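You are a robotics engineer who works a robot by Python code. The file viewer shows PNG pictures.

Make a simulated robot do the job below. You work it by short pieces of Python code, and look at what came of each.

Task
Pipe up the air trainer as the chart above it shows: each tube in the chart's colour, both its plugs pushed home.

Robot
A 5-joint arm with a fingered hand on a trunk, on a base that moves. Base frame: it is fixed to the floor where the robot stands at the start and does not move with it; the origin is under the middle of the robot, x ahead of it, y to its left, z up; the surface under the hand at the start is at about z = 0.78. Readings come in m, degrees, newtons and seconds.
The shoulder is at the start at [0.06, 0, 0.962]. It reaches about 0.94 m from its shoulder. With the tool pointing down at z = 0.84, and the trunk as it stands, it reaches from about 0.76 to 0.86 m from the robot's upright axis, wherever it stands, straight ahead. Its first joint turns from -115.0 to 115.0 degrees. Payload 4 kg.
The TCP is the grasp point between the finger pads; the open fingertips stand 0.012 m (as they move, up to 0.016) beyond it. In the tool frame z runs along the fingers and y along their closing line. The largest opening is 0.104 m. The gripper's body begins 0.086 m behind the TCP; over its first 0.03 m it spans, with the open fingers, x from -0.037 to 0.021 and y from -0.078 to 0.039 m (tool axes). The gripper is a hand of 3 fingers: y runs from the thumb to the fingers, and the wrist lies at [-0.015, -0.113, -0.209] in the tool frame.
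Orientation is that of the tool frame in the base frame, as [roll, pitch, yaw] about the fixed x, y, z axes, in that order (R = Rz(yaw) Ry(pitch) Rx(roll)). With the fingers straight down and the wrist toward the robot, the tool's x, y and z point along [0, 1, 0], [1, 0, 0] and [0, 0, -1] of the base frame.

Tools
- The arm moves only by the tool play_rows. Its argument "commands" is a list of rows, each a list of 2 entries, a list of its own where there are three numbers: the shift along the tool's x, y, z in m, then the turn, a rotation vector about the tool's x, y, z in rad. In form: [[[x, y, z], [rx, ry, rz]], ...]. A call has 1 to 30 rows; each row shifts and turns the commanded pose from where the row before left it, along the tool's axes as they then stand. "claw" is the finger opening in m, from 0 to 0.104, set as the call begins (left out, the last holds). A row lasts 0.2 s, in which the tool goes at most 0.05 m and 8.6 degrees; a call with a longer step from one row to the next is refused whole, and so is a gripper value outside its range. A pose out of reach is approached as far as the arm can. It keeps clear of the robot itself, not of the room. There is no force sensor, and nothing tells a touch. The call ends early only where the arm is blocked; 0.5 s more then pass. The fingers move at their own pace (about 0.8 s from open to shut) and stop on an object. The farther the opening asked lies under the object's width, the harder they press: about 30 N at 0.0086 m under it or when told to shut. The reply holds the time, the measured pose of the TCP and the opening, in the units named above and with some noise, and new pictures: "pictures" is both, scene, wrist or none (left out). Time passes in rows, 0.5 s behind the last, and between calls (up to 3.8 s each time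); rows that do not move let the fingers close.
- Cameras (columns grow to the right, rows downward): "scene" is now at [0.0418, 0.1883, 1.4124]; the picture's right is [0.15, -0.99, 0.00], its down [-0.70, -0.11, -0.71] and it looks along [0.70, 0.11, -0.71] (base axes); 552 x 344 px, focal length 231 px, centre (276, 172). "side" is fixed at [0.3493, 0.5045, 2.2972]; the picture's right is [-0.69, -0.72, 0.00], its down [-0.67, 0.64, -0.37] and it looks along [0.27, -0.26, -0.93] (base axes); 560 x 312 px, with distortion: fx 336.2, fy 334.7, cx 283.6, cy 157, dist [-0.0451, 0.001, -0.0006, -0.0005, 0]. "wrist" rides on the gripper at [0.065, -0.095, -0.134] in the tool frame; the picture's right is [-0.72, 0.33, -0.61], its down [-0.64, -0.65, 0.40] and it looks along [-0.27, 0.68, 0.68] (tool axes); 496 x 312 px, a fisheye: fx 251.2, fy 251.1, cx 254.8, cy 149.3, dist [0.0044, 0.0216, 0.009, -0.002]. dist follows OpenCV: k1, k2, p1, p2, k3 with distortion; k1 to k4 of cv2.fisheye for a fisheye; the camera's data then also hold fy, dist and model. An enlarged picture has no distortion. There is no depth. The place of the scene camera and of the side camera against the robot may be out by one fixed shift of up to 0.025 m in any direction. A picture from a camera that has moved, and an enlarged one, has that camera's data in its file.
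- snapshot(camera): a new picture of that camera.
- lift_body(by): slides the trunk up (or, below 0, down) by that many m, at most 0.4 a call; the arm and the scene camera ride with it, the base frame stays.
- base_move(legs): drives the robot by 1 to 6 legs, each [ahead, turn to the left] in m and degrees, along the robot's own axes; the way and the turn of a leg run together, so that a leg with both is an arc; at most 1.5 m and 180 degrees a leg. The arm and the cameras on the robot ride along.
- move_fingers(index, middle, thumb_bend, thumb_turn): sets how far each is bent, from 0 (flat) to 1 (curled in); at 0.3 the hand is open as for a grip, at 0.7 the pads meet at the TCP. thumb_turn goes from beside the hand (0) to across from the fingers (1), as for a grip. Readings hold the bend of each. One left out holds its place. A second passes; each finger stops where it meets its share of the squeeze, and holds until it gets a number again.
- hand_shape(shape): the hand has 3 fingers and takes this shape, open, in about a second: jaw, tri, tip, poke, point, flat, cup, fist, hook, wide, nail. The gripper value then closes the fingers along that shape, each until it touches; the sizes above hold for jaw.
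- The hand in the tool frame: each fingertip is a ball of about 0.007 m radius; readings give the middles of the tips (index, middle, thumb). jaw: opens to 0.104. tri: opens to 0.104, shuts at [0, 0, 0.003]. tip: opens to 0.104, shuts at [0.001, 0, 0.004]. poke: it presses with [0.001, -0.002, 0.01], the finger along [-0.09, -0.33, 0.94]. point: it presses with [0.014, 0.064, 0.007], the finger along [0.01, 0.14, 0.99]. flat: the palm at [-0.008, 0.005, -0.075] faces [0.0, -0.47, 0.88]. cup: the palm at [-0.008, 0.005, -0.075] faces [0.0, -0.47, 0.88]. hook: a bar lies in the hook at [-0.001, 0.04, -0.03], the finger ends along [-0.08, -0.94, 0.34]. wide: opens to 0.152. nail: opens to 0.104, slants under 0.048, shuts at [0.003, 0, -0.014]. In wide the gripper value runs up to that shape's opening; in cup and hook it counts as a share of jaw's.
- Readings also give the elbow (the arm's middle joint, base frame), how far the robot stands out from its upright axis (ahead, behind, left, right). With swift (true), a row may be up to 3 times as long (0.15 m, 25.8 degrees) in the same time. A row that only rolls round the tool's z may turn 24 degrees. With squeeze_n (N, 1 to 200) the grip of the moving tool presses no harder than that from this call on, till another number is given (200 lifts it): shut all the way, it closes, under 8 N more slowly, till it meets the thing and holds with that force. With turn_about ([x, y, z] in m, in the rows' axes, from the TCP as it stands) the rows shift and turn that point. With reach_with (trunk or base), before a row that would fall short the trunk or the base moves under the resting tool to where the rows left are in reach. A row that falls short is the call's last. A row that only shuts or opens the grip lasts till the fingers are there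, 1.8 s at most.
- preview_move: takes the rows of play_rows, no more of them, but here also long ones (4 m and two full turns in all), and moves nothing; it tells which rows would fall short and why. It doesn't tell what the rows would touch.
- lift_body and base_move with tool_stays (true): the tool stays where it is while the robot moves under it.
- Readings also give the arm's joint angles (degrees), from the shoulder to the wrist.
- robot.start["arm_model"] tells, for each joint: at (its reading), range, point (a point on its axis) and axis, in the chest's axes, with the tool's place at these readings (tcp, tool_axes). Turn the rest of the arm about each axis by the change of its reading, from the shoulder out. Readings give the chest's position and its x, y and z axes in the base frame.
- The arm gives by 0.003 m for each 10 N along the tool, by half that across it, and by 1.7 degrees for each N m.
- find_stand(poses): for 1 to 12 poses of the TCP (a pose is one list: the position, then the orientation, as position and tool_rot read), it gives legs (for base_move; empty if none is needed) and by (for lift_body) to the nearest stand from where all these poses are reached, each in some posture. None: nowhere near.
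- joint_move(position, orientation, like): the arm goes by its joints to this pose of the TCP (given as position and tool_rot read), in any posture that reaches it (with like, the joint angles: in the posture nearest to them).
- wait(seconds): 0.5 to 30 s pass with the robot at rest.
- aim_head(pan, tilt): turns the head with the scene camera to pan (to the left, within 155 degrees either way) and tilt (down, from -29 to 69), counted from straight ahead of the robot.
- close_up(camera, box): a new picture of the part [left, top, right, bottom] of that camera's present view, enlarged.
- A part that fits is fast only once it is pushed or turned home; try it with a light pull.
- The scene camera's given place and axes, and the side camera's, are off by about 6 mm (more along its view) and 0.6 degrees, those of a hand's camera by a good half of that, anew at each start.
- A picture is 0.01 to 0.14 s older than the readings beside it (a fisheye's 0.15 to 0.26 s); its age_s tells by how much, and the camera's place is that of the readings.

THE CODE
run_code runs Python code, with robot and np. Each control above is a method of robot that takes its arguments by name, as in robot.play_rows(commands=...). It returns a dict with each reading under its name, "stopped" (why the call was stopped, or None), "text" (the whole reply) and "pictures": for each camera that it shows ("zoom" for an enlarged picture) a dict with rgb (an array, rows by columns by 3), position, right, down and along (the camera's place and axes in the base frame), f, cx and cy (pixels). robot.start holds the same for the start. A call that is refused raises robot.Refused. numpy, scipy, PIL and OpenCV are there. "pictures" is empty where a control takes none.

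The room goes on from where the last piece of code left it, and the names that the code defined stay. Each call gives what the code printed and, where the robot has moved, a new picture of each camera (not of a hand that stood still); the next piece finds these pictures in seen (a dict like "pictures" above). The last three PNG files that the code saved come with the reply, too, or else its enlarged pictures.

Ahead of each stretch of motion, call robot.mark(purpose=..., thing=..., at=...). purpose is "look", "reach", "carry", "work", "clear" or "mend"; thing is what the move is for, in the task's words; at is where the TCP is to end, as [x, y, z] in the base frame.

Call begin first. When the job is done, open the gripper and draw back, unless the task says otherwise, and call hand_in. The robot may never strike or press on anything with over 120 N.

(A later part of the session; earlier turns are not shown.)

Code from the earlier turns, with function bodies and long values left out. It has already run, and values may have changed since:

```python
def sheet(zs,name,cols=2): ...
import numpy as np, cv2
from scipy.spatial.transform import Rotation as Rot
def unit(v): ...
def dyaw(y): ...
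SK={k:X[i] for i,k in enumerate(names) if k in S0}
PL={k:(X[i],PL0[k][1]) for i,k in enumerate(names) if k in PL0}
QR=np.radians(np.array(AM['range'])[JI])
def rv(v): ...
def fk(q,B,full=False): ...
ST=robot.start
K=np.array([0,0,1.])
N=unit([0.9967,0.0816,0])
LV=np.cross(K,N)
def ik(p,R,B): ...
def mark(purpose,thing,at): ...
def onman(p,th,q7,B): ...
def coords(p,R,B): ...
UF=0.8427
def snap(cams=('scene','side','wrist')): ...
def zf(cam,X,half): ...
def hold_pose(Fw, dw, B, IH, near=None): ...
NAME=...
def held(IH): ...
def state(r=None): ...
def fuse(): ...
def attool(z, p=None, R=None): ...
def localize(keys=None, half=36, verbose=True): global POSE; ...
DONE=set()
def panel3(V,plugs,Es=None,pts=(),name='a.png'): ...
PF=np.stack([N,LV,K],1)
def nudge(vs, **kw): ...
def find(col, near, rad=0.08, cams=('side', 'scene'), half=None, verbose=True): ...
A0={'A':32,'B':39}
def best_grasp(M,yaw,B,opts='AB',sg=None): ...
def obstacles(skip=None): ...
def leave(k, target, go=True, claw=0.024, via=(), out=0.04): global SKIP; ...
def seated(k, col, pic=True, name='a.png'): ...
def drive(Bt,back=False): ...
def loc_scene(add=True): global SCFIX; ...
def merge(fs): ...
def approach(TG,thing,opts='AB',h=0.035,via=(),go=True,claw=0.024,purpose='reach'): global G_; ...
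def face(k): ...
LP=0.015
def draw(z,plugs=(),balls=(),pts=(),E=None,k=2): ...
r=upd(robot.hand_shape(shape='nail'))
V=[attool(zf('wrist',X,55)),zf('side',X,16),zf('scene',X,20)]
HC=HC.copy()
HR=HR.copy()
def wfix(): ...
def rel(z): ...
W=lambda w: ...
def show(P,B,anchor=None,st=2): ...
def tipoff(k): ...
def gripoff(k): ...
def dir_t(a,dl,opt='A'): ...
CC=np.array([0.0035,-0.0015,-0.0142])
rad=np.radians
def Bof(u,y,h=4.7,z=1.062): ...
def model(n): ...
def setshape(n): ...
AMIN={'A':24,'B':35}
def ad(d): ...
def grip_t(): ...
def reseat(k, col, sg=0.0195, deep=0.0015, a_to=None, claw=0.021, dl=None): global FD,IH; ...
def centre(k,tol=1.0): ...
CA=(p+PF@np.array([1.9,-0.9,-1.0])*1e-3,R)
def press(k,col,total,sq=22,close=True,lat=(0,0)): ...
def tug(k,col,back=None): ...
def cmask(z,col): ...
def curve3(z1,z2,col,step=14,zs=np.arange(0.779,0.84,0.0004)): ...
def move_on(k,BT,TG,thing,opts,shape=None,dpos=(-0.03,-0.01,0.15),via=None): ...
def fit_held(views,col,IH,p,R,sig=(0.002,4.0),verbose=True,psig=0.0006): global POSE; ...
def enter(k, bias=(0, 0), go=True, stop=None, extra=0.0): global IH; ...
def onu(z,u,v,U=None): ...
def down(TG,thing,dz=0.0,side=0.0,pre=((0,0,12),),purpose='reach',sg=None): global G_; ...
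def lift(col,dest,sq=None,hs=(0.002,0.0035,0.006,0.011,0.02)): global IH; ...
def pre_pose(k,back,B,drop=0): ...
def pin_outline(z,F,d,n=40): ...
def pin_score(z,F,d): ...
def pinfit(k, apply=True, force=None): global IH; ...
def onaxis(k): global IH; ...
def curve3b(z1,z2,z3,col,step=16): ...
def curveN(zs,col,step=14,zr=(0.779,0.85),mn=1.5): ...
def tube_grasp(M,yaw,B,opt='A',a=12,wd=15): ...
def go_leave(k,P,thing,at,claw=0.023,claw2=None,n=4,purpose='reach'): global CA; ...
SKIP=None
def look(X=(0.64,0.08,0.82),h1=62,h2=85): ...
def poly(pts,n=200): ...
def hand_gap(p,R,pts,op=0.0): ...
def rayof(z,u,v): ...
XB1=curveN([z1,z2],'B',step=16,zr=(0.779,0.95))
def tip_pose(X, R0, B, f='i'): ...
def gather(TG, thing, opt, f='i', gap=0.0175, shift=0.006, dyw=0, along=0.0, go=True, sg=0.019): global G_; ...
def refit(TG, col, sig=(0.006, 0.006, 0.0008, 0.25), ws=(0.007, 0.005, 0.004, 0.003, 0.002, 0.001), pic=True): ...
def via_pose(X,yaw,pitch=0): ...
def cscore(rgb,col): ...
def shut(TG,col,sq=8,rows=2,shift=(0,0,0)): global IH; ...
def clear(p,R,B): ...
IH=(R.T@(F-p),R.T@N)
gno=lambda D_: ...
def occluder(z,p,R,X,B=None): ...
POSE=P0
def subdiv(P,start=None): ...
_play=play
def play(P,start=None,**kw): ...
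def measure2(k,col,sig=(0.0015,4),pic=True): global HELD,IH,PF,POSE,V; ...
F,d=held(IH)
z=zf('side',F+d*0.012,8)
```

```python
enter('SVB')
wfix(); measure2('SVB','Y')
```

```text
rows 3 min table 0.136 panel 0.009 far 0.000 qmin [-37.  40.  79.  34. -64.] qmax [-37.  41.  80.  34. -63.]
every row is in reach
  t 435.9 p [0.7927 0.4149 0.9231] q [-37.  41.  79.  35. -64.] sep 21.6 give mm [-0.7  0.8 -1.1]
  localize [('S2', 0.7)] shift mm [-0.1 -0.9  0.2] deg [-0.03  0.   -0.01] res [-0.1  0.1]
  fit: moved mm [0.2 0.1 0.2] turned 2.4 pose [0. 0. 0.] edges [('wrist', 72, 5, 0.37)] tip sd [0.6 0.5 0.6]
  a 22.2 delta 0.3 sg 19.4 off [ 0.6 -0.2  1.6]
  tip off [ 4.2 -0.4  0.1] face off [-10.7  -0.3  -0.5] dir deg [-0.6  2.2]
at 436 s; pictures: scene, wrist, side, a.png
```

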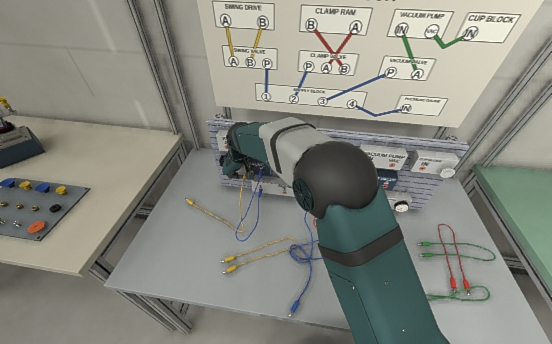

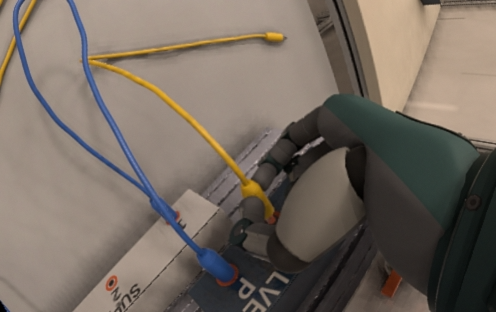

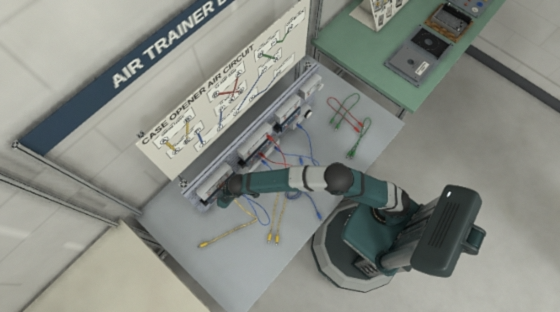

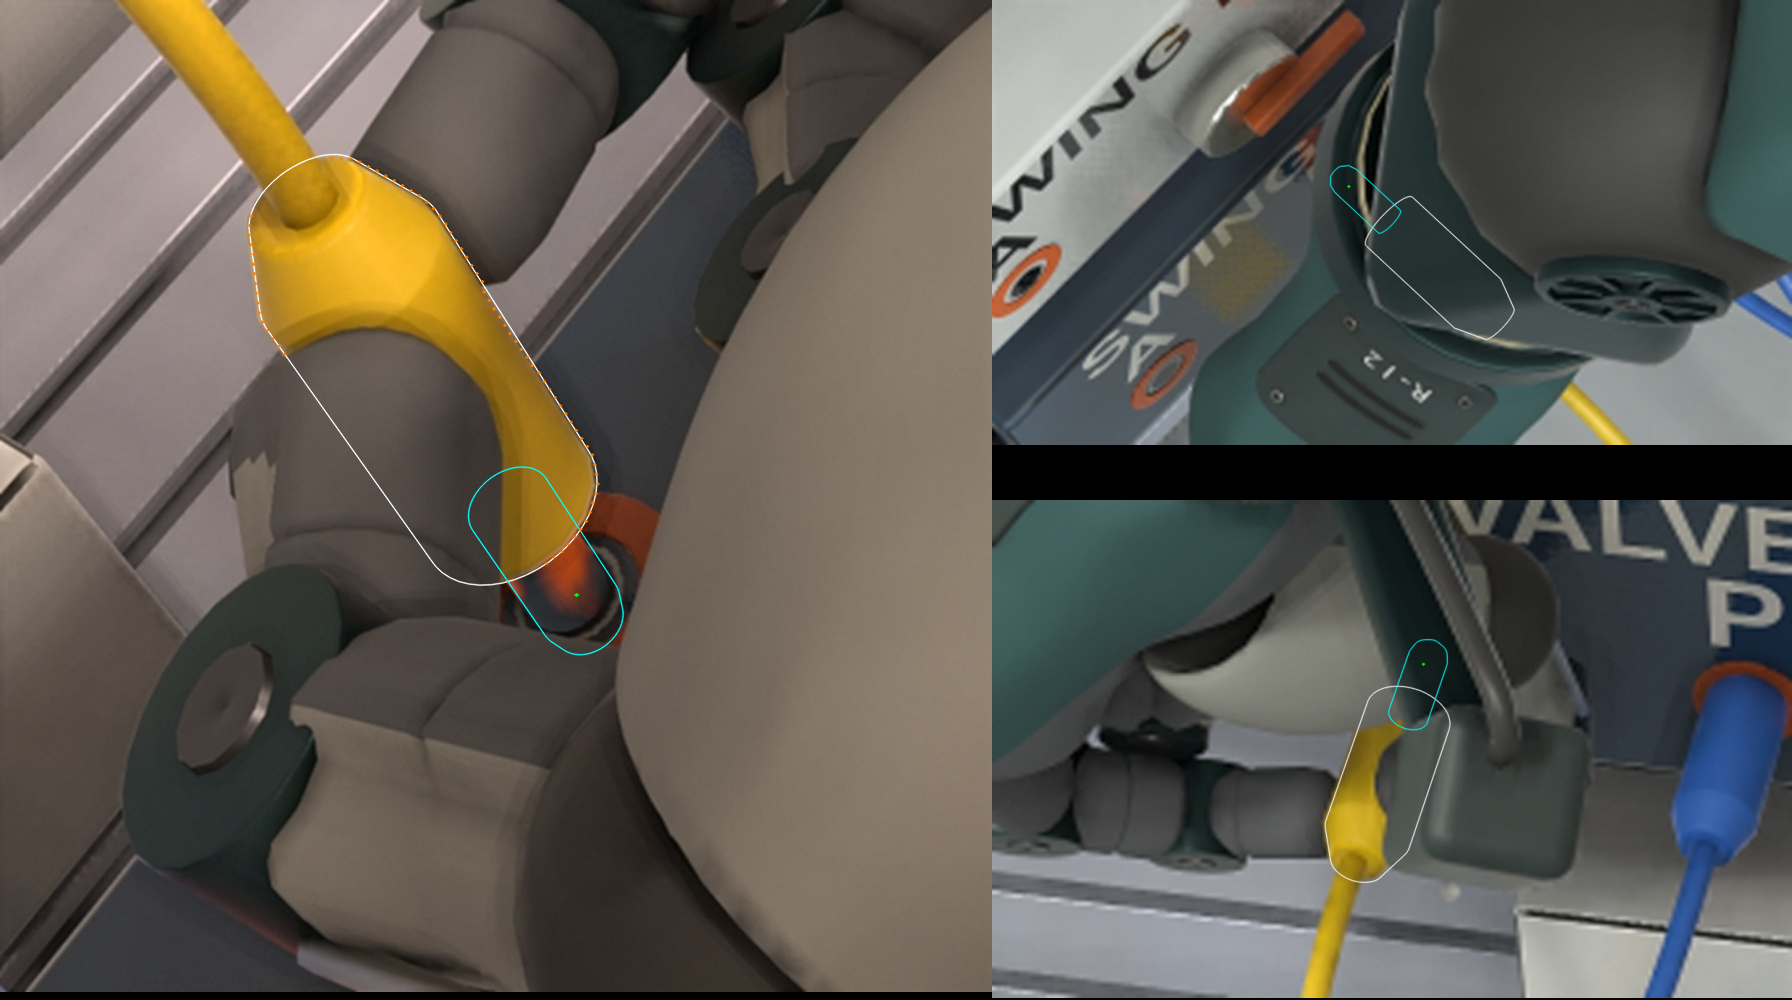

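```python
p,R,q,B=state()
print(clear(p,R,B)[:2],clear(p+N*0.0107,R,B)[:2])
sheet([draw(zf('side',SK['SVB']+K*0.08,40)),draw(zf('scene',SK['SVB']+K*0.08,50))],'a.png',2)
```

```text
(np.float64(0.1357846980055396), np.float64(0.010179679406556535)) (np.float64(0.1357846980055396), np.float64(-0.0003751420219799441))
at 436 s; pictures: none, as the robot has not moved
```

```python
def worst(p,R,B,n=4):
    q,e,far=ik(p,R,B); pts=fk(q,B,True)[2]
    C=np.vstack([p+HC@R.T]+[pts[2]+(pts[3]-pts[2])*t for t in(0,.25,.5,.75)]); r=np.r_[HR,[.052,.05,.048,.046]]
    v=C@LV; side=np.maximum(0,np.maximum(-0.285-v,v-0.47)); u=C@N
    du=np.sqrt(np.maximum(UF-u,0)**2+side**2+np.maximum(0,C[:,2]-1.085)**2)-r
    oc,orr=obstacles(SKIP); dd=(np.linalg.norm(C[:,None]-oc[None],axis=2)-orr); do=dd.min(1)-r
    for i in np.argsort(np.minimum(du,do))[:n]: print(i,'tool',(HC[i] if i<len(HC) else None),'r',r[i],'world',C[i].round(3),'panel %.4f obst %.4f'%(du[i],do[i]),oc[dd[i].argmin()].round(3))
worst(p+N*0.0107,R,B)
sheet([draw(zf('side',SK['SVB']+K*0.08,40)),draw(zf('scene',SK['SVB']+K*0.06,45))],'c.png',2)
```

```text
12 tool [-0.009 -0.025 -0.113] r 0.03 world [0.763 0.432 1.031] panel 0.0188 obst -0.0004 [0.813 0.427 1.029]
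9 tool [-0.013  0.033 -0.031] r 0.0095 world [0.8   0.458 0.941] panel 0.0006 obst 0.0650 [0.813 0.427 1.029]
8 tool [-0.01   0.004 -0.031] r 0.009 world [0.799 0.431 0.951] panel 0.0047 obst 0.0503 [0.813 0.427 1.029]
1 tool [ 0.0023 -0.019  -0.0135] r 0.008 world [0.796 0.402 0.941] panel 0.0105 obst 0.0218 [0.796 0.365 0.934]
at 436 s; pictures: none, as the robot has not moved
```

```python
def push(k,steps,a_to=None,dl_to=None,center=True,**kw):
    # move the pinch along the socket's axis, leaning the hand to a_to on the way
    global IH
    p,R,q,B=state(); g,sg=grip_t(); G=p+R@g; a,dl,opt=ad(R.T@N); a_to=a if a_to is None else a_to; dl_to=dl if dl_to is None else dl_to
    st=hold_pose(G,N,B,(g,R.T@N)); n=len(steps); off=(G-SK[k])-N*((G-SK[k])@N) if center else np.zeros(3); P=[]
    for i,s in enumerate(np.cumsum(steps)):
        f=(i+1)/n; nn=dir_t(a+(a_to-a)*f,dl+(dl_to-dl)*f,opt); P.append(hold_pose(G+N*s*1e-3-off*f*0.7,N,B,(g,nn)))
    mark('work','plug into socket '+NAME[k],P[-1][0]); play(P,start=st,**kw); IH=(g+nn*sg,nn)
push('SVB',[2.5,2.5,2.5],a_to=28)
nudge([[1.5,0,0],[3.2,0,0],[3.4,0,0],[3.4,0,0]],claw=0.0,squeeze_n=28)
wfix(); measure2('SVB','Y',sig=(0.0022,2)); worst(*state()[:2],state()[3],2)
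```

```text
t 437.1 p [0.8001 0.4164 0.9236] q [-37.  40.  82.  29. -66.] sep 21.9 give mm [-1.3  1.1 -2. ]
  t 438.3 p [0.8073 0.4165 0.9242] q [-36.  42.  79.  31. -66.] sep 21.4 give mm [-5.6  0.7 -1.4]
  localize [('SVB', 2.0), ('S2', 0.7)] shift mm [-1.1 -0.8  0.7] deg [-0.02  0.04 -0.07] res [ 0.4  0.  -0.3 -0. ]
  fit: moved mm [ 2.1  0.1 -1. ] turned 0.3 pose [0. 0. 0.] edges [('wrist', 69, 7, 0.39)] tip sd [0.7 0.5 0.6]
  a 27.9 delta 2.0 sg 17.6 off [ 0.8 -0.1  1.5]
  tip off [15.   0.3 -0.4] face off [-0.   0.2 -0.3] dir deg [ 0.3 -0.3]
9 tool [-0.013  0.033 -0.031] r 0.0095 world [0.801 0.459 0.944] panel -0.0001 obst 0.0627 [0.813 0.427 1.029]
12 tool [-0.009 -0.025 -0.113] r 0.03 world [0.76  0.429 1.03 ] panel 0.0227 obst 0.0030 [0.813 0.427 1.029]
at 438 s; pictures: scene, wrist, side, a.png
```

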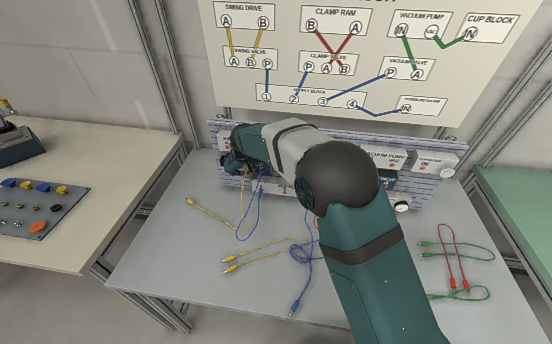

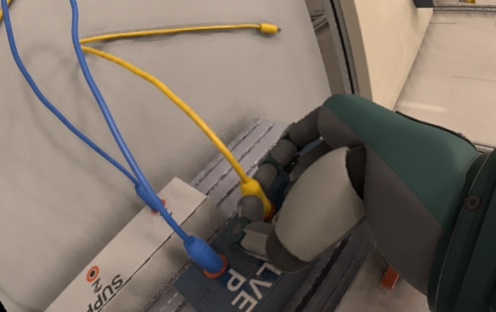

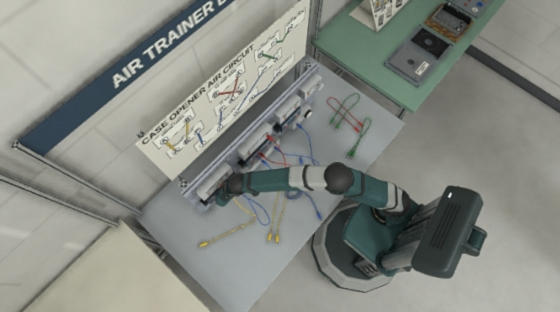

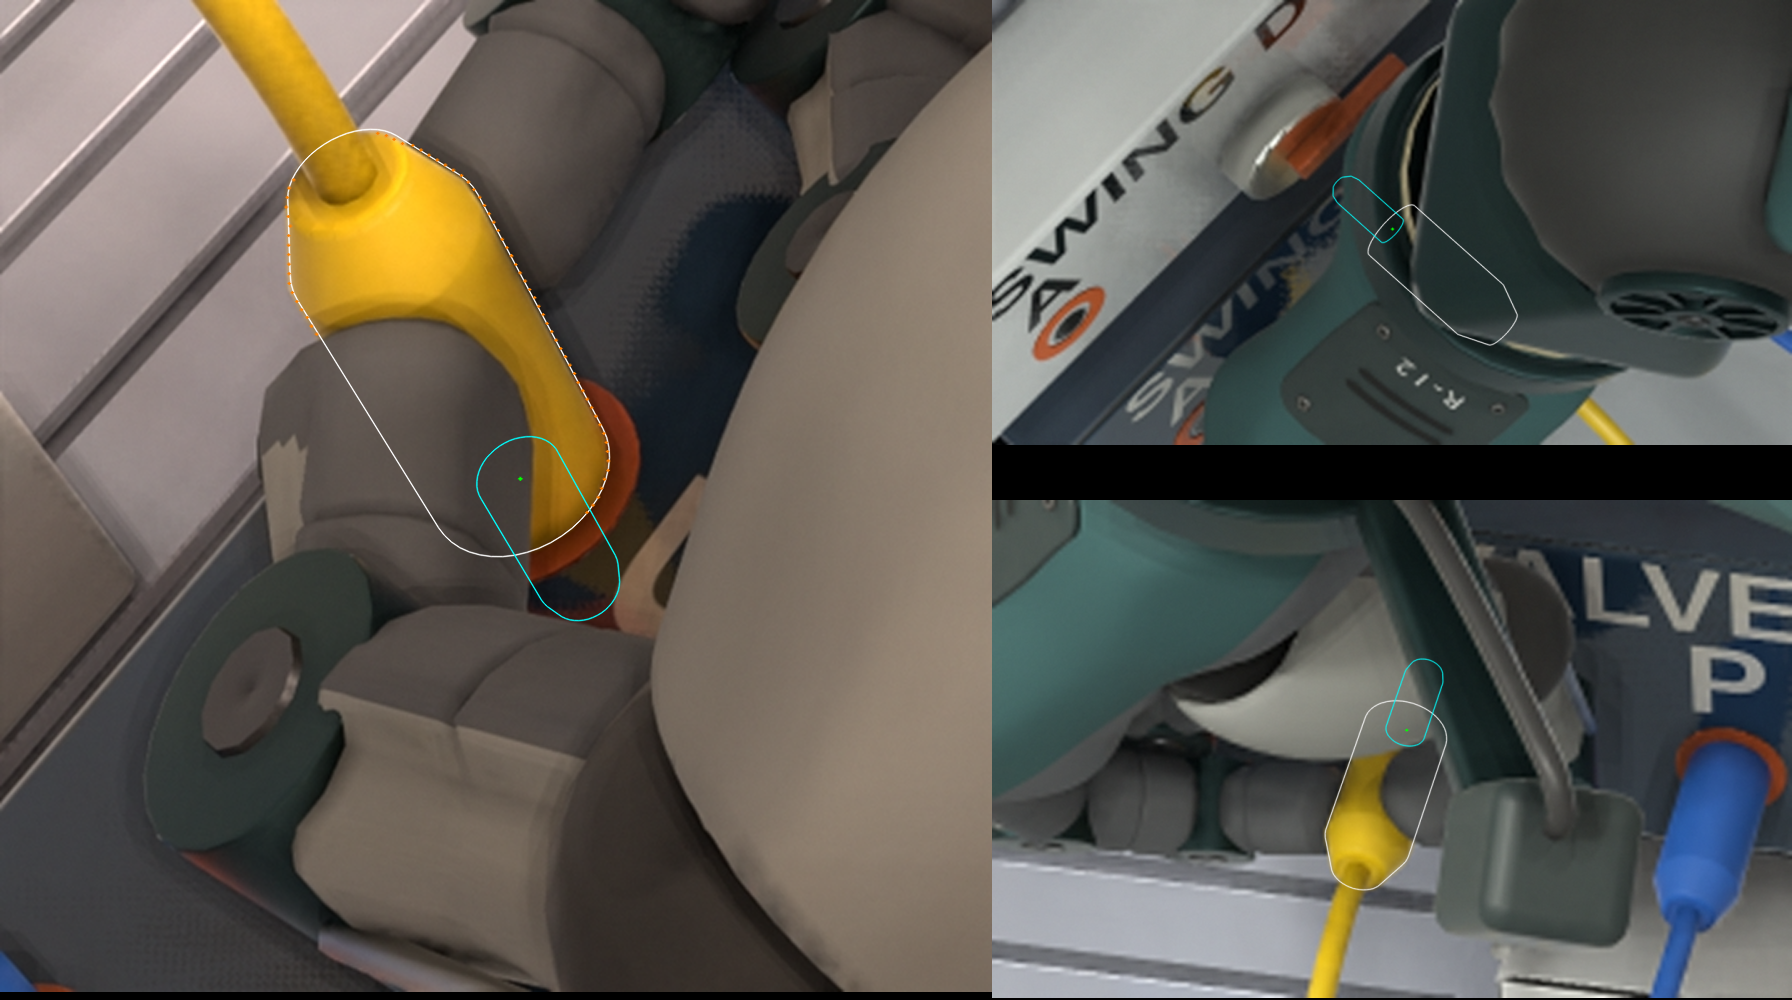

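```python
def tug(k,col,back=None,m=None):
    p=state()[0]; g=-(p-CA[0])@N*1000; back=back or max(8,g+5.5); mark('work','light pull on plug in socket '+NAME[k],p-N*back*1e-3); nudge([[-back/3,0,0]]*3); wfix(); (m or measure2)(k,col,sig=(0.002,2),pic=False)
    if face(k)[0]>-1.3: DONE.add(k); print('  holds',k)
    else: print('  CAME OUT?')
tug('SVB','Y',back=11.5)
```

```text
t 439.3 p [0.805  0.4158 0.9241] q [-37.  40.  81.  30. -66.] sep 20.6 give mm [ 3.6  0.1 -1.5]
  localize [('SVB', 2.0), ('S2', 0.7)] shift mm [ 0.  -0.7  1. ] deg [ 0.04  0.05 -0.08] res [ 0.5  0.6 -0.3 -0.3]
  fit: moved mm [-0.6  0.2  0.1] turned 0.5 pose [0. 0. 0.] edges [('wrist', 70, 6, 0.27)] tip sd [0.7 0.5 0.6]
  a 27.6 delta 2.4 sg 17.7 off [ 0.7 -0.3  1.4]
  tip off [14.4  0.2 -0.1] face off [-0.6  0.  -0. ] dir deg [ 0.7 -0.1]
  holds SVB
at 439 s; pictures: scene, wrist, side, 2536_zoom.png, 2537_zoom.png, 2538_zoom.png
```

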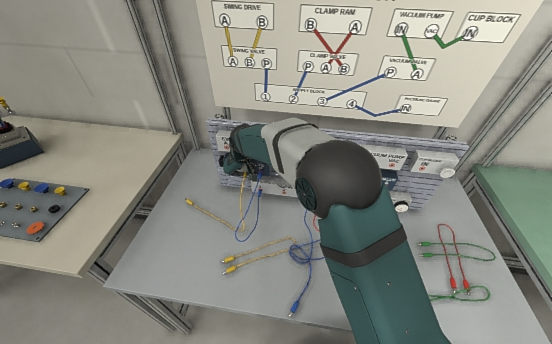

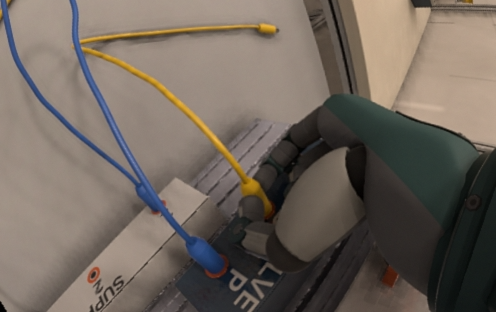

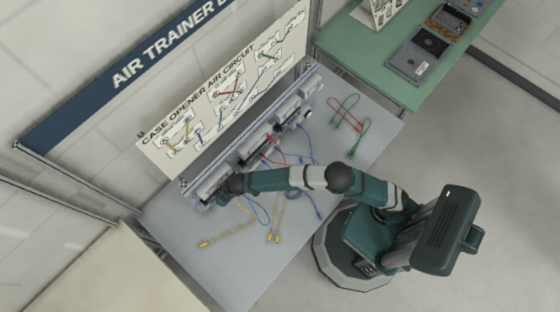

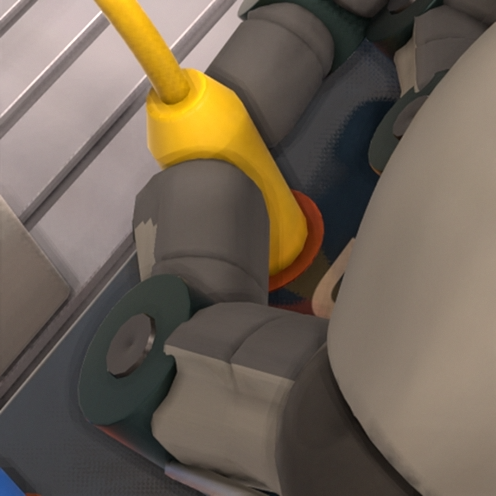

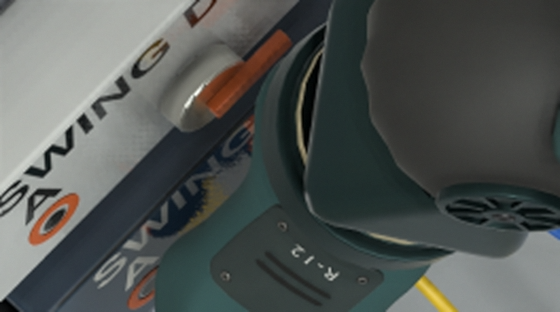

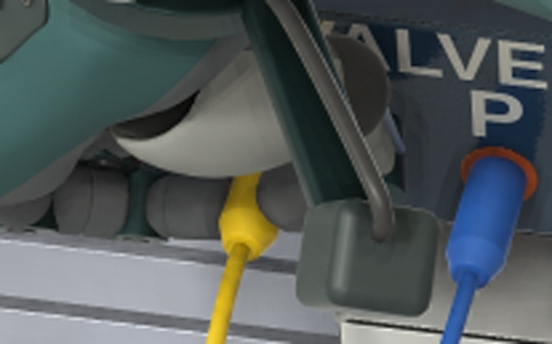

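```python
snap()
for n,near in (('Y2b',[.72,.64,.788]),('Y1r',[.558,.402,.788]),('Y1f',[.530,.384,.788])):
    fs=find('Y',np.array(near),0.05 if n=='Y2b' else 0.018); PL[n]=merge(fs); print(n,PL[n][0],np.degrees(PL[n][1]))
print(A0)
X=np.array([.62,.36,.80]); sheet([draw(zf('side',X,75),k=2),draw(zf('scene',X,110),k=2)],'a.png',1)
```

```text
found Y side [0.7344 0.6316 0.788 ] yaw 66.8 good edges 84
  found Y scene [0.7341 0.6317 0.788 ] yaw 67.0 good edges 104
Y2b [0.7342 0.6317 0.788 ] 66.90688004217678
  found Y side [0.5586 0.4019 0.788 ] yaw 125.6 good edges 101
  found Y scene [0.5581 0.4018 0.788 ] yaw 125.3 good edges 97
Y1r [0.5584 0.4019 0.788 ] 125.45372760661189
  found Y side [0.5306 0.3837 0.788 ] yaw 132.2 good edges 101
  found Y scene [0.53   0.3837 0.788 ] yaw 132.0 good edges 97
Y1f [0.5303 0.3837 0.788 ] 132.09008630811613
{'A': 34, 'B': 35}
at 439 s; pictures: a.png
```

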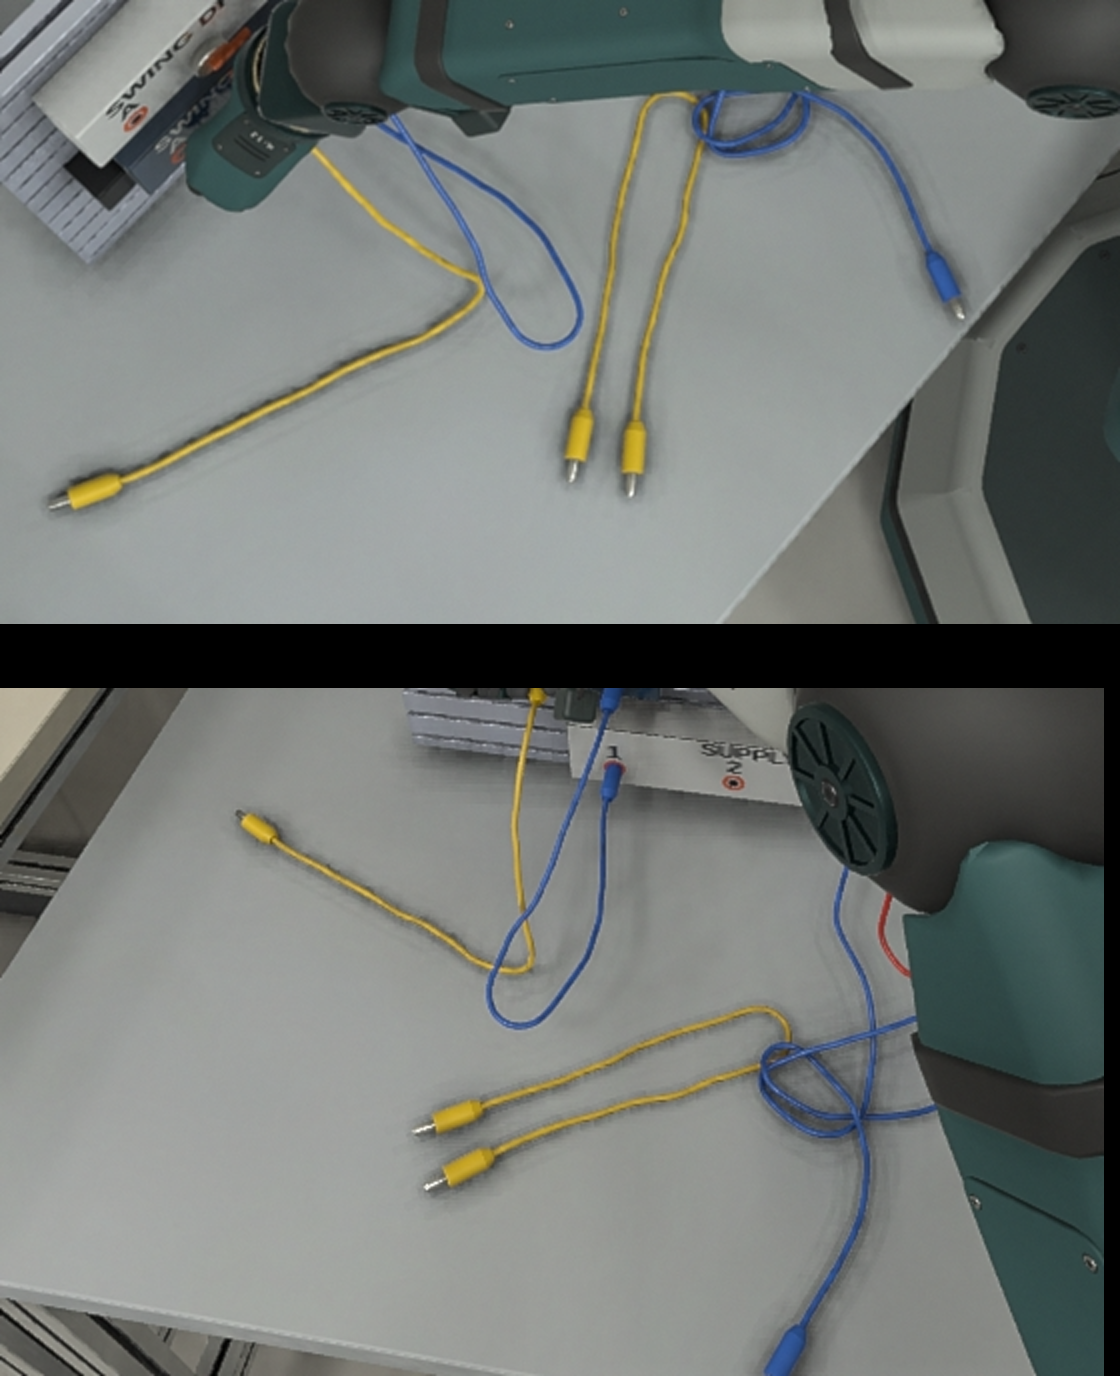

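```python
print(HC,HR); print(XB1[::3].round(3))
M0,y0=PL['Y1f']; piv=M0-dyaw(y0)*0.13
for dy in (10,20,30,40):
    y=y0+rad(dy); M=piv+dyaw(y)*0.13; s='dy %d M %s: '%(dy,M[:2].round(3))
    for yy in (0,0.1,0.2,0.3,0.38):
        B=Bof(0.23 if yy<0.25 else 0.2,yy); g=best_grasp(M,y,B,'A',0.019); s+=' | y%.2f c%.1f a%.0f gap %.0f/%d'%(yy,g[0],g[2][0],hand_gap(g[3],g[4],XB1)[0]*1000,hand_gap(g[3],g[4],XB1)[1])
    print(s)
for yy in (0,0.1,0.2,0.3,0.38):
    B=Bof(0.23 if yy<0.25 else 0.2,yy); g=best_grasp(*PL['Y2b'],B,'B',0.019); print(yy,'Y2b',round(g[0],1),g[2].round(1),np.degrees(g[5]).round(0))
```

```text
[[ 0.003   0.019  -0.0135]
 [ 0.0023 -0.019  -0.0135]
 [ 0.002   0.033  -0.02  ]
 [ 0.001   0.05   -0.044 ]
 [ 0.01    0.026  -0.085 ]
 [ 0.001  -0.038  -0.019 ]
 [ 0.     -0.045  -0.048 ]
 [ 0.     -0.045  -0.075 ]
 [-0.01    0.004  -0.031 ]
 [-0.013   0.033  -0.031 ]
 [-0.015   0.035  -0.075 ]
 [-0.008   0.008  -0.097 ]
 [-0.009  -0.025  -0.113 ]
 [-0.014  -0.06   -0.138 ]
 [-0.015  -0.085  -0.172 ]
 [-0.0151 -0.1134 -0.2092]
 [ 0.072  -0.102  -0.143 ]
 [ 0.035  -0.09   -0.15  ]] [0.007  0.008  0.0085 0.011  0.013  0.0085 0.012  0.018  0.009  0.0095 0.011  0.024  0.03   0.034  0.038  0.043  0.019  0.01  ]
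[[0.861 0.351 0.781]
 [0.797 0.37  0.839]
 [0.765 0.364 0.927]
 [0.724 0.367 0.902]
 [0.723 0.353 0.835]
 [0.705 0.349 0.841]
 [0.691 0.345 0.843]
 [0.619 0.392 0.86 ]
 [0.653 0.342 0.848]
 [0.619 0.349 0.852]]
dy 10 M [0.515 0.367]:  | y0.00 c28.7 a25 gap 23/13 | y0.10 c16.5 a28 gap 12/13 | y0.20 c4.6 a31 gap -0/13 | y0.30 c0.4 a36 gap -8/13 | y0.38 c7.3 a40 gap -8/13
dy 20 M [0.503 0.348]:  | y0.00 c16.5 a28 gap 14/13 | y0.10 c7.1 a30 gap 1/13 | y0.20 c0.3 a33 gap -9/13 | y0.30 c5.6 a39 gap -9/13 | y0.38 c20.7 a43 gap 12/13
dy 30 M [0.494 0.327]:  | y0.00 c7.3 a30 gap 2/14 | y0.10 c1.4 a32 gap -18/14 | y0.20 c1.3 a37 gap -15/14 | y0.30 c17.9 a43 gap 13/13 | y0.38 c42.0 a46 gap 41/13
dy 40 M [0.489 0.305]:  | y0.00 c1.5 a32 gap -15/14 | y0.10 c0.2 a35 gap -36/14 | y0.20 c8.8 a40 gap -10/16 | y0.30 c38.4 a45 gap 43/13 | y0.38 c71.3 a48 gap 71/13
0 Y2b 22.9 [45.4  2.9 30.5] [-48.  66.  74. -14.  62.]
0.1 Y2b 16.5 [44.2  2.4 25.7] [-42.  57.  94. -25.  60.]
0.2 Y2b 10.1 [42.7  1.9 19.9] [-35.  51. 109. -33.  58.]
0.3 Y2b 3.8 [40.1  1.1 11.9] [-25.  49. 115. -35.  55.]
0.38 Y2b 1.0 [37.8  0.6  6.1] [-18.  46. 121. -38.  53.]
at 439 s; pictures: none, as the robot has not moved
```

```python
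print(np.degrees(QR).round(0).tolist())
p,R,q,B=state(); BL=Bof(0.203,0.34); g=best_grasp(*PL['Y2b'],BL,'B',0.019); cg=coords(g[3],g[4],BL); print(g[0],g[2],cg,np.degrees(cg[3:]),np.degrees(coords(p,R,B)[3:]))
print({k:v for k,v in ST.items() if k not in('pictures','text')})
for r_,z_ in((0.42,1.10),(0.45,1.08),(0.40,1.08)):
  for pit in (105,115,125):
    c=np.r_[B[:2]+dyaw(rad(38))[:2]*r_+dyaw(B[3])[:2]*0.0,z_,rad(pit),rad(20)]; R_=onman(c[:3],c[3],c[4],B); qq,e,far=ik(c[:3],R_,B); print(r_,z_,pit,np.degrees(qq).round(0),round(far,3))
```

```text
[[-112.0, 112.0], [-18.0, 155.0], [2.0, 147.0], [-115.0, 115.0], [-172.0, 172.0]]
2.253378657090657 [39.0571  0.8841  9.1516] [0.734  0.6344 0.7752 2.2515 0.9454] [129.0029  54.168 ] [150.8737 -65.7578]
{'stopped': None, 'clock': 439.3, 'position': [0.8053, 0.4156, 0.9238], 'tool_rot': [-155.9, 26.3, -165.9], 'grip_width': 0.0037, 'shape': 'nail', 'bend': [0.75, 1.0, 0.5, 1.0], 'fingertips': [[0.0031, 0.0077, -0.0125], [-0.0101, -0.0019, -0.0584], [0.0042, -0.0127, -0.0153]], 'joint angles': [-36.6, 40.5, 0.0, 80.6, 0.0, 29.7, -65.8], 'elbow': [0.4765, 0.1606, 1.2951], "joints allow a turn about the tool's z of": [0.0, 0.0], 'trunk travel left (down, up)': [-0.575, 0.415], 'robot x, y, heading': [0.2306, -0.0076, 4.8], 'stands out': [0.617, 0.286, 0.446, 0.326], 'chest position': [0.2316, -0.0067, 1.0609], 'chest axes': [[0.9966, 0.0829, -0.0008], [-0.0829, 0.9966, -0.0002], [0.0008, 0.0003, 1.0]], 'head pan, tilt': [8.6, 45.1]}
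0.42 1.1 105 [-34. -34. 160. -20.  20.] 0
0.42 1.1 115 [-34. -34. 153.  -4.  20.] 0
0.42 1.1 125 [-34. -31. 146.  11.  20.] 0
0.45 1.08 105 [-34. -24. 157. -29.  20.] 0
0.45 1.08 115 [-34. -25. 151. -11.  20.] 0
0.45 1.08 125 [-34. -23. 144.   4.  20.] 0
0.4 1.08 105 [-34. -37. 164. -23.  20.] 0
0.4 1.08 115 [-34. -37. 158.  -6.  20.] 0
0.4 1.08 125 [-34. -34. 151.   9.  20.] 0
at 439 s; pictures: none, as the robot has not moved
```

```python
p,R,q,B=state(); c0=coords(p,R,B)
for r_,z_,pit in ((0.53,1.11,122),(0.55,1.11,125),(0.51,1.10,125)):
    c=np.r_[B[:2]+dyaw(rad(36))[:2]*r_,z_,rad(pit),rad(45)]; R_=onman(c[:3],c[3],c[4],B); qq,e,far=ik(c[:3],R_,B); print(r_,z_,pit,np.degrees(qq).round(0),round(far,3))
PK=np.r_[B[:2]+dyaw(rad(36))[:2]*0.53,1.11,rad(122),rad(45)]
via=[np.r_[0.735,0.395,1.03,rad(143),rad(-50)]]
P=leave('SVB',PK,go=False,via=via,out=0.045); show(P,B,st=2)
```

```text
0.53 1.11 122 [-31. -12. 134.   0.  45.] 0
0.55 1.11 125 [-31.  -8. 128.   5.  45.] 0
0.51 1.1 125 [-31. -14. 136.   4.  45.] 0
rows 19 min table 0.138 panel 0.001 far 0.000 qmin [-39. -12.  81.   0. -66.] qmax [-31.  40. 134.  32.  45.]
every row is in reach
[0.805 0.415 0.925] [-37.  40.  81.  30. -66.] [0.138 0.001] head 5 pitch -0 
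[0.769 0.425 0.966] [-39.  34.  85.  32. -65.] [0.179 0.035] head 8 pitch 0 
[0.739 0.399 1.024] [-39.  21.  96.  27. -53.] [0.243 0.048] head -3 pitch 0 
[0.719 0.378 1.05 ] [-38.  13. 104.  21. -38.] [0.275 0.071] head -16 pitch -4 
[0.701 0.359 1.07 ] [-37.   6. 112.  16. -23.] [0.293 0.09 ] head -26 pitch -11 
[0.686 0.342 1.085] [-35.  -0. 118.  12.  -9.] [0.305 0.105] head -36 pitch -20 
[0.674 0.327 1.097] [-34.  -5. 124.   8.   6.] [0.315 0.119] head -44 pitch -30 
[0.666 0.316 1.105] [-32.  -9. 129.   4.  21.] [0.322 0.128] head -51 pitch -43 
[0.661 0.307 1.109] [-31. -12. 132.   2.  37.] [0.327 0.129] head -60 pitch -55 
[0.66  0.305 1.11 ] [-31. -12. 134.   0.  45.] [0.329 0.127] head -66 pitch -63 
[0.66  0.305 1.11 ] [-31. -12. 134.   0.  45.] [0.329 0.127] head -66 pitch -63
at 439 s; pictures: scene, wrist, side
```

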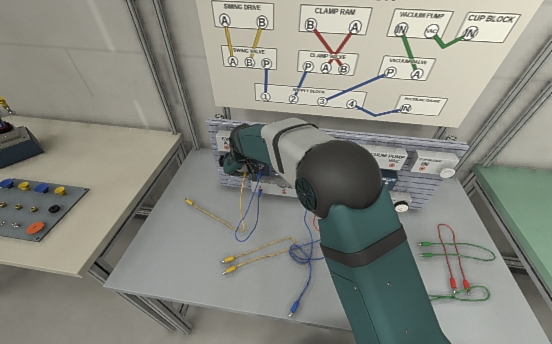

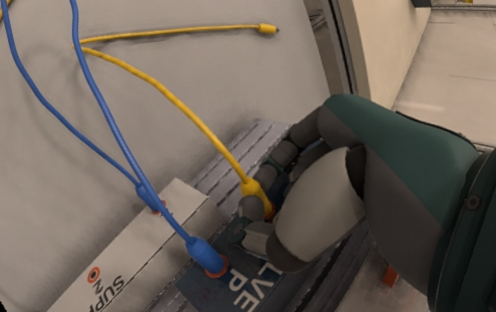

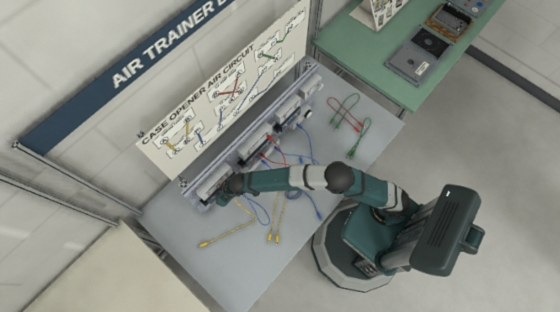

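```python
go_leave('SVB',P,'yellow tube, free plug',PL['Y2b'][0],claw=0.023)
seated('SVB','Y',pic=False)
X=(SK['SDA']+SK['SDB'])/2; ZH=[zf('side',X,22),zf('scene',X,30),attool(zf('wrist',X,50))]
sheet([draw(z,pts=[SK['SDA'],SK['SDB'],X],k=2) for z in ZH[:2]],'a.png',1)
```

```text
t 444.8 p [0.6618 0.3057 1.1093] q [-30. -12. 133.   1.  45.] sep 37.8 give mm [ 1.5  0.8 -0.7]
  seated SVB [('side', [-0.1, 0.1], 94), ('scene', [-0.5, -0.1], 67)]
at 445 s; pictures: scene, wrist, side, a.png
```

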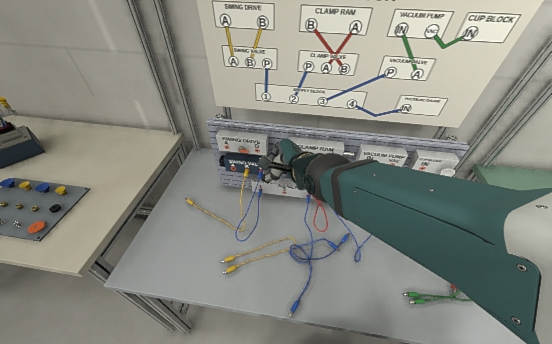

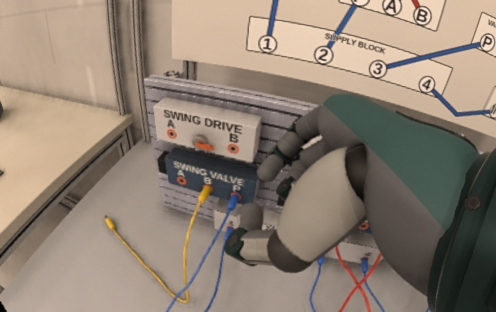

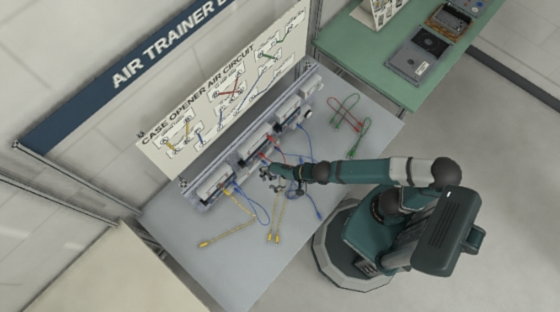

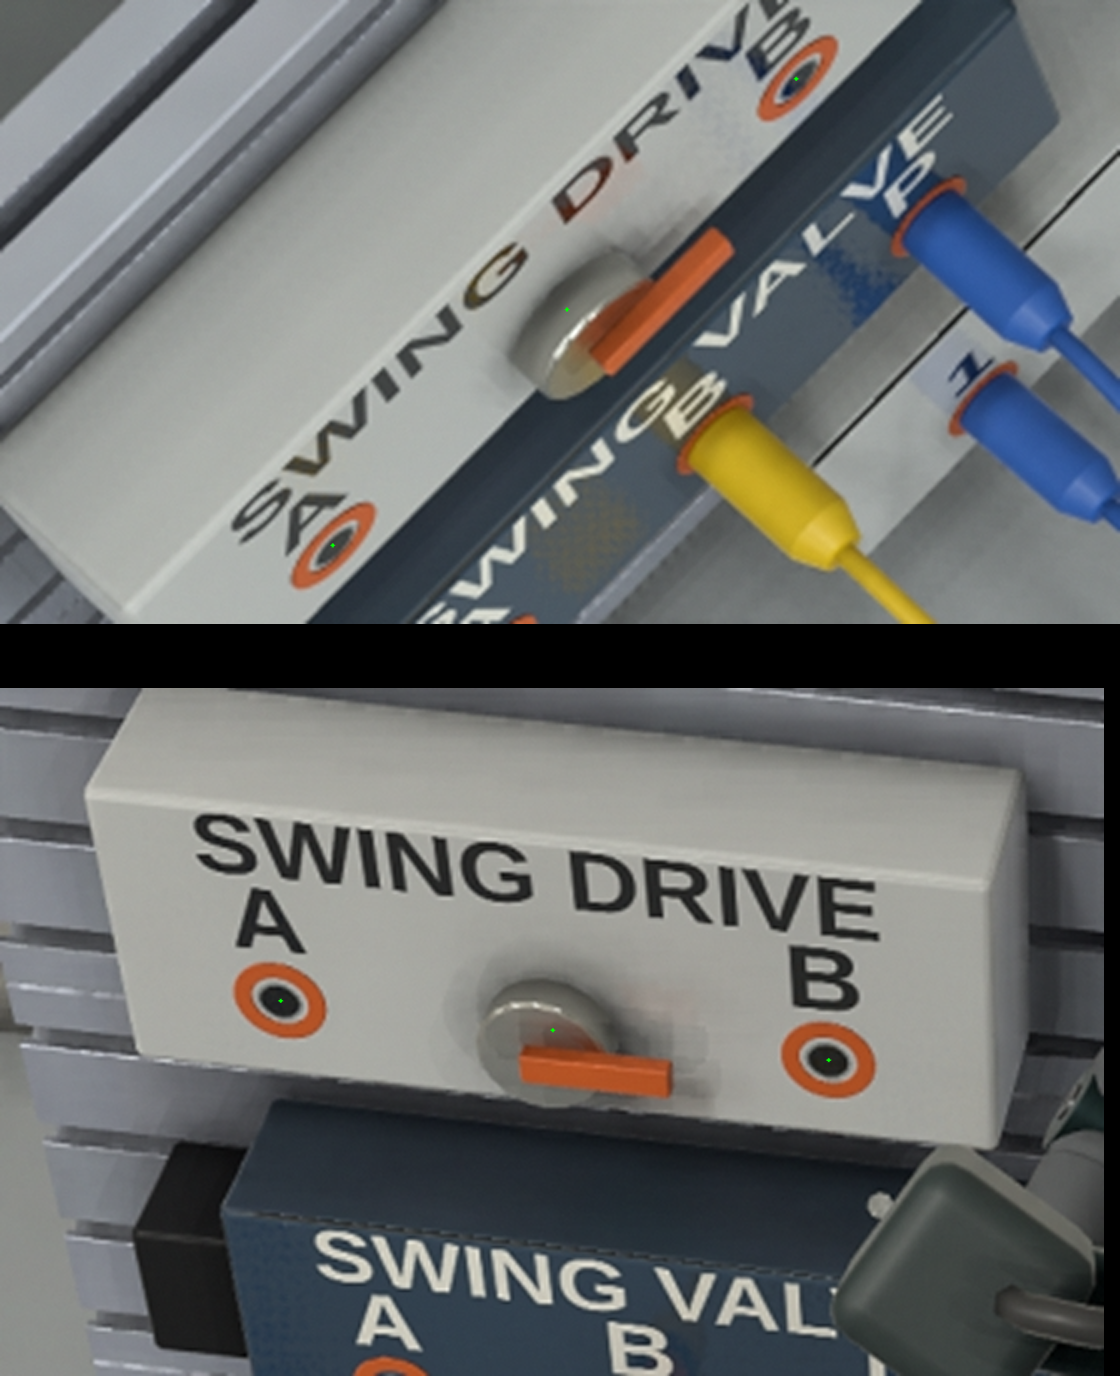

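```python
def ray(z,u,v): return unit(z['along']+z['right']*(u-z['cx'])/z['f']+z['down']*(v-z['cy'])/z['f'])
def tri(zs,uvs):
    A=np.zeros((3,3)); b=np.zeros(3)
    for z,uv in zip(zs,uvs): d=ray(z,*uv); M=np.eye(3)-np.outer(d,d); A+=M; b+=M@z['position']
    return np.linalg.solve(A,b)
for a,b in (((730,243),(671,1070)),((603,368),(521,1057))):
    X=tri(ZH[:2],[(a[0]/2,a[1]/2),(b[0]/2,(b[1]-688)/2)]); print(((X-SK['SDB'])@PF*1000).round(1))
def obstacles(skip=None):
    m=(SK['SDA']+SK['SDB'])/2
    C=[SK['PG']-LV*0.052-N*0.0,SK['CUP']-LV*0.05-N*0.012,m+N*0.004,m-N*0.008-LV*0.008,m-N*0.008-LV*0.016,m-N*0.008-LV*0.022]; r=[0.026,0.024,0.015,0.004,0.004,0.004]
    for k in DONE:
        if k==skip: continue
        for t,rr in((0.008,.007),(0.022,.007),(0.036,.004),(0.05,.003)): C.append(SK[k]-N*t); r.append(rr)
    return np.array(C),np.array(r)
for opt,k in (('B','SDB'),('A','SDA'),('B','SDA'),('A','SVA')):
    for a in (24,30,36):
        n=dir_t(a,0,opt); p_,R_=hold_pose(SK[k],N,BL,(CC+n*0.019,n)); print(opt,k,a,np.degrees(ik(p_,R_,BL)[0]).round(0),'clear %.4f'%clear(p_,R_,BL)[1],'cam',((p_+R_@HC[16]-SK[k])@PF).round(3))
```

```text
[-12.3  25.7   3.9]
[-11.5  52.8   2.6]
B SDB 24 [  4.  18. 101.  42. 101.] clear 0.0080 cam [-0.008 -0.011  0.176]
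B SDB 30 [  4.  16. 106.  35. 105.] clear 0.0082 cam [-0.023 -0.015  0.176]
B SDB 36 [  4.  14. 110.  28. 110.] clear 0.0086 cam [-0.039 -0.019  0.175]
A SDA 24 [-11.  24.  90.  46. -93.] clear 0.0016 cam [-0.134 -0.03   0.131]
A SDA 30 [-12.  21.  96.  39. -97.] clear 0.0038 cam [-0.143 -0.036  0.121]
A SDA 36 [ -12.   19.  100.   32. -100.] clear 0.0062 cam [-0.15  -0.043  0.111]
B SDA 24 [ -7.  18. 101.  42. 112.] clear 0.0136 cam [-0.008 -0.022  0.175]
B SDA 30 [ -7.  16. 105.  34. 117.] clear 0.0141 cam [-0.023 -0.029  0.175]
B SDA 36 [ -7.  15. 109.  27. 122.] clear 0.0145 cam [-0.039 -0.036  0.172]
A SVA 24 [-10.  30.  97.  33. -94.] clear 0.0016 cam [-0.134 -0.029  0.131]
A SVA 30 [-11.  28. 102.  26. -98.] clear 0.0039 cam [-0.143 -0.035  0.121]
A SVA 36 [ -11.   27.  106.   19. -102.] clear 0.0062 cam [-0.15  -0.042  0.111]
at 445 s; pictures: none, as the robot has not moved
```

```python
mark('reach','yellow tube, free plug',PL['Y2b'][0])
r=drive(BL,back=True); print(r['stopped']); loc_scene(); print(state()[3])
```

```text
legs [[0.0, -85.797], [-0.35, 0.0], [0.0, 85.644]]
t 454.5 stop None p [0.6181 0.6446 1.1093] w 0.0232 q [-30.4 -11.6 133.2   0.9  44.7] tips [0.0017, 0.019, -0.0124] [0.0035, -0.0187, -0.0151] bend [0.71, 0.93, 0.5, 1.0]
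base [0.1825, 0.336, 4.0] [0.1839, 0.3362, 1.0617] 4.306864852012871
None
Traceback (most recent call last):
  File "code248", line 2, in <module>
    r=drive(BL,back=True); print(r['stopped']); loc_scene(); print(state()[3])
                                                ~~~~~~~~~^^
  File "code47", line 14, in loc_scene
    z=zf('scene',SK[k],46); r=ringfit(z,SK[k])
                              ~~~~~~~^^^^^^^^^
  File "code20", line 8, in ringfit
    r=min(rr,key=lambda r:np.hypot(r[0]-u0[0],r[1]-u0[1])); o,d=ray(z,r[0],r[1]); X=o+d*((X-o)@N)/(d@N)
                                                            ^^^
ValueError: too many values to unpack (expected 2)
at 454 s; pictures: scene, wrist, side, 2568_zoom.png, 2569_zoom.png, 2570_zoom.png
```

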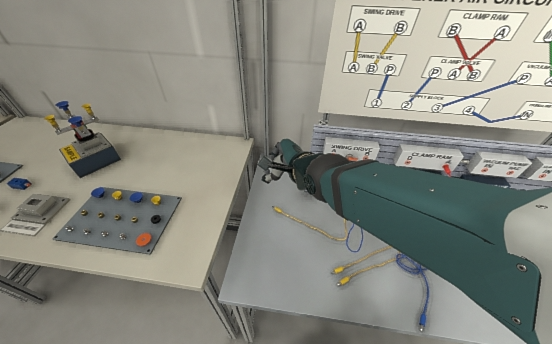

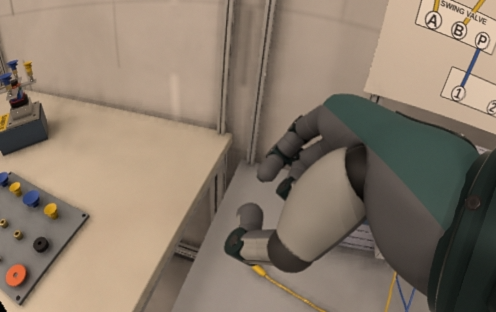

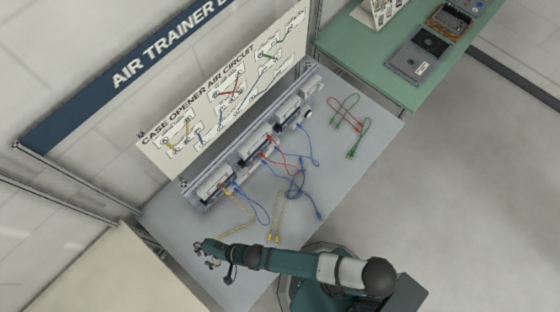

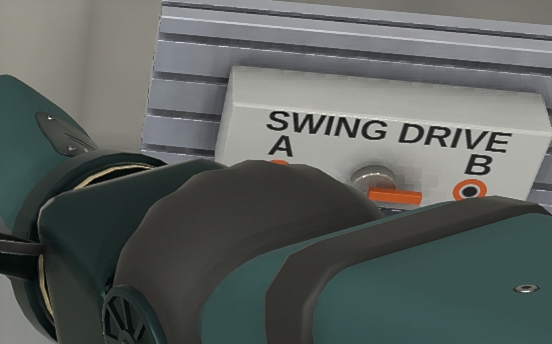

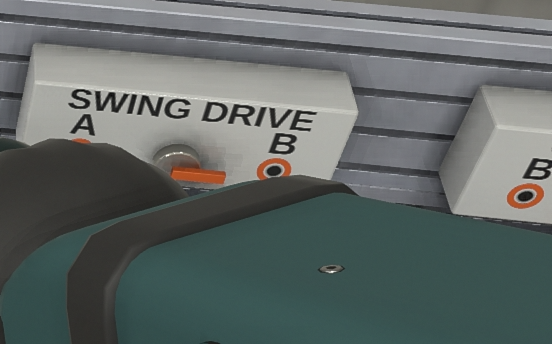

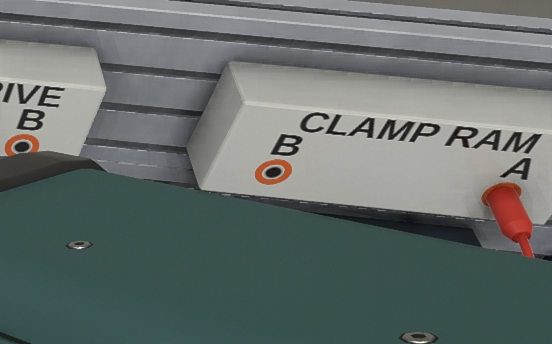

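```python
def ray(p,u,v):
    x=(u-p['cx'])/p['f']; y=(v-p['cy'])/p.get('fy',p['f'])
    if p.get('model')=='fisheye':
        k=p['dist']; td=np.hypot(x,y); t=td
        for i in range(20): t=td/(1+k[0]*t**2+k[1]*t**4+k[2]*t**6+k[3]*t**8)
        s=np.tan(t)/max(td,1e-9); x*=s; y*=s
    elif p.get('model')=='radial':
        k=p['dist']; x0,y0=x,y
        for i in range(20):
            r2=x*x+y*y; s=1+k[0]*r2+k[1]*r2*r2; x,y=(x0-2*k[2]*x*y-k[3]*(r2+2*x*x))/s,(y0-k[2]*(r2+2*y*y)-2*k[3]*x*y)/s
    return np.array(p['position']),unit(p['along']+p['right']*x+p['down']*y)
del tri
O=loc_scene(); print([o[0] for o in O],state()[3])
snap(); PL['Y2b']=merge(find('Y',PL['Y2b'][0],0.05)); TG=PL['Y2b']; print(TG)
for n in('Y1r','Y1f'): find('Y',PL[n][0],0.018)
P=approach(TG,'yellow tube, free plug','B',h=0.03,go=False,claw=0.023)
```

```text
scene fix [-0.   0.2 -0.  -0.1 -0.  -0.2] 4 rms 0.12
['CRB', 'VPI', 'VPV', 'CUP'] [0.1839 0.3362 1.0617 0.0752]
  found Y scene [0.7343 0.6314 0.788 ] yaw 66.6 good edges 107
(array([0.7343, 0.6314, 0.788 ]), np.float64(1.1618258675327482))
  found Y side [0.5586 0.4019 0.788 ] yaw 125.6 good edges 101
  found Y scene [0.5584 0.4016 0.788 ] yaw 125.4 good edges 100
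  found Y side [0.5306 0.3836 0.788 ] yaw 132.1 good edges 101
  found Y scene [0.5303 0.3835 0.788 ] yaw 132.1 good edges 97
  grasp B 2.7 [39.4  1.  10. ] [-23.  47. 120. -38.  55.] [-0.001  0.047]
rows 10 min table 0.029 panel 0.047 far 0.000 qmin [-30.  -9. 121. -35.  45.] qmax [-23.  42. 135.  -2.  55.]
every row is in reach
at 454 s; pictures: scene, wrist, side, 2591_zoom.png, 2592_zoom.png, 2593_zoom.png
```

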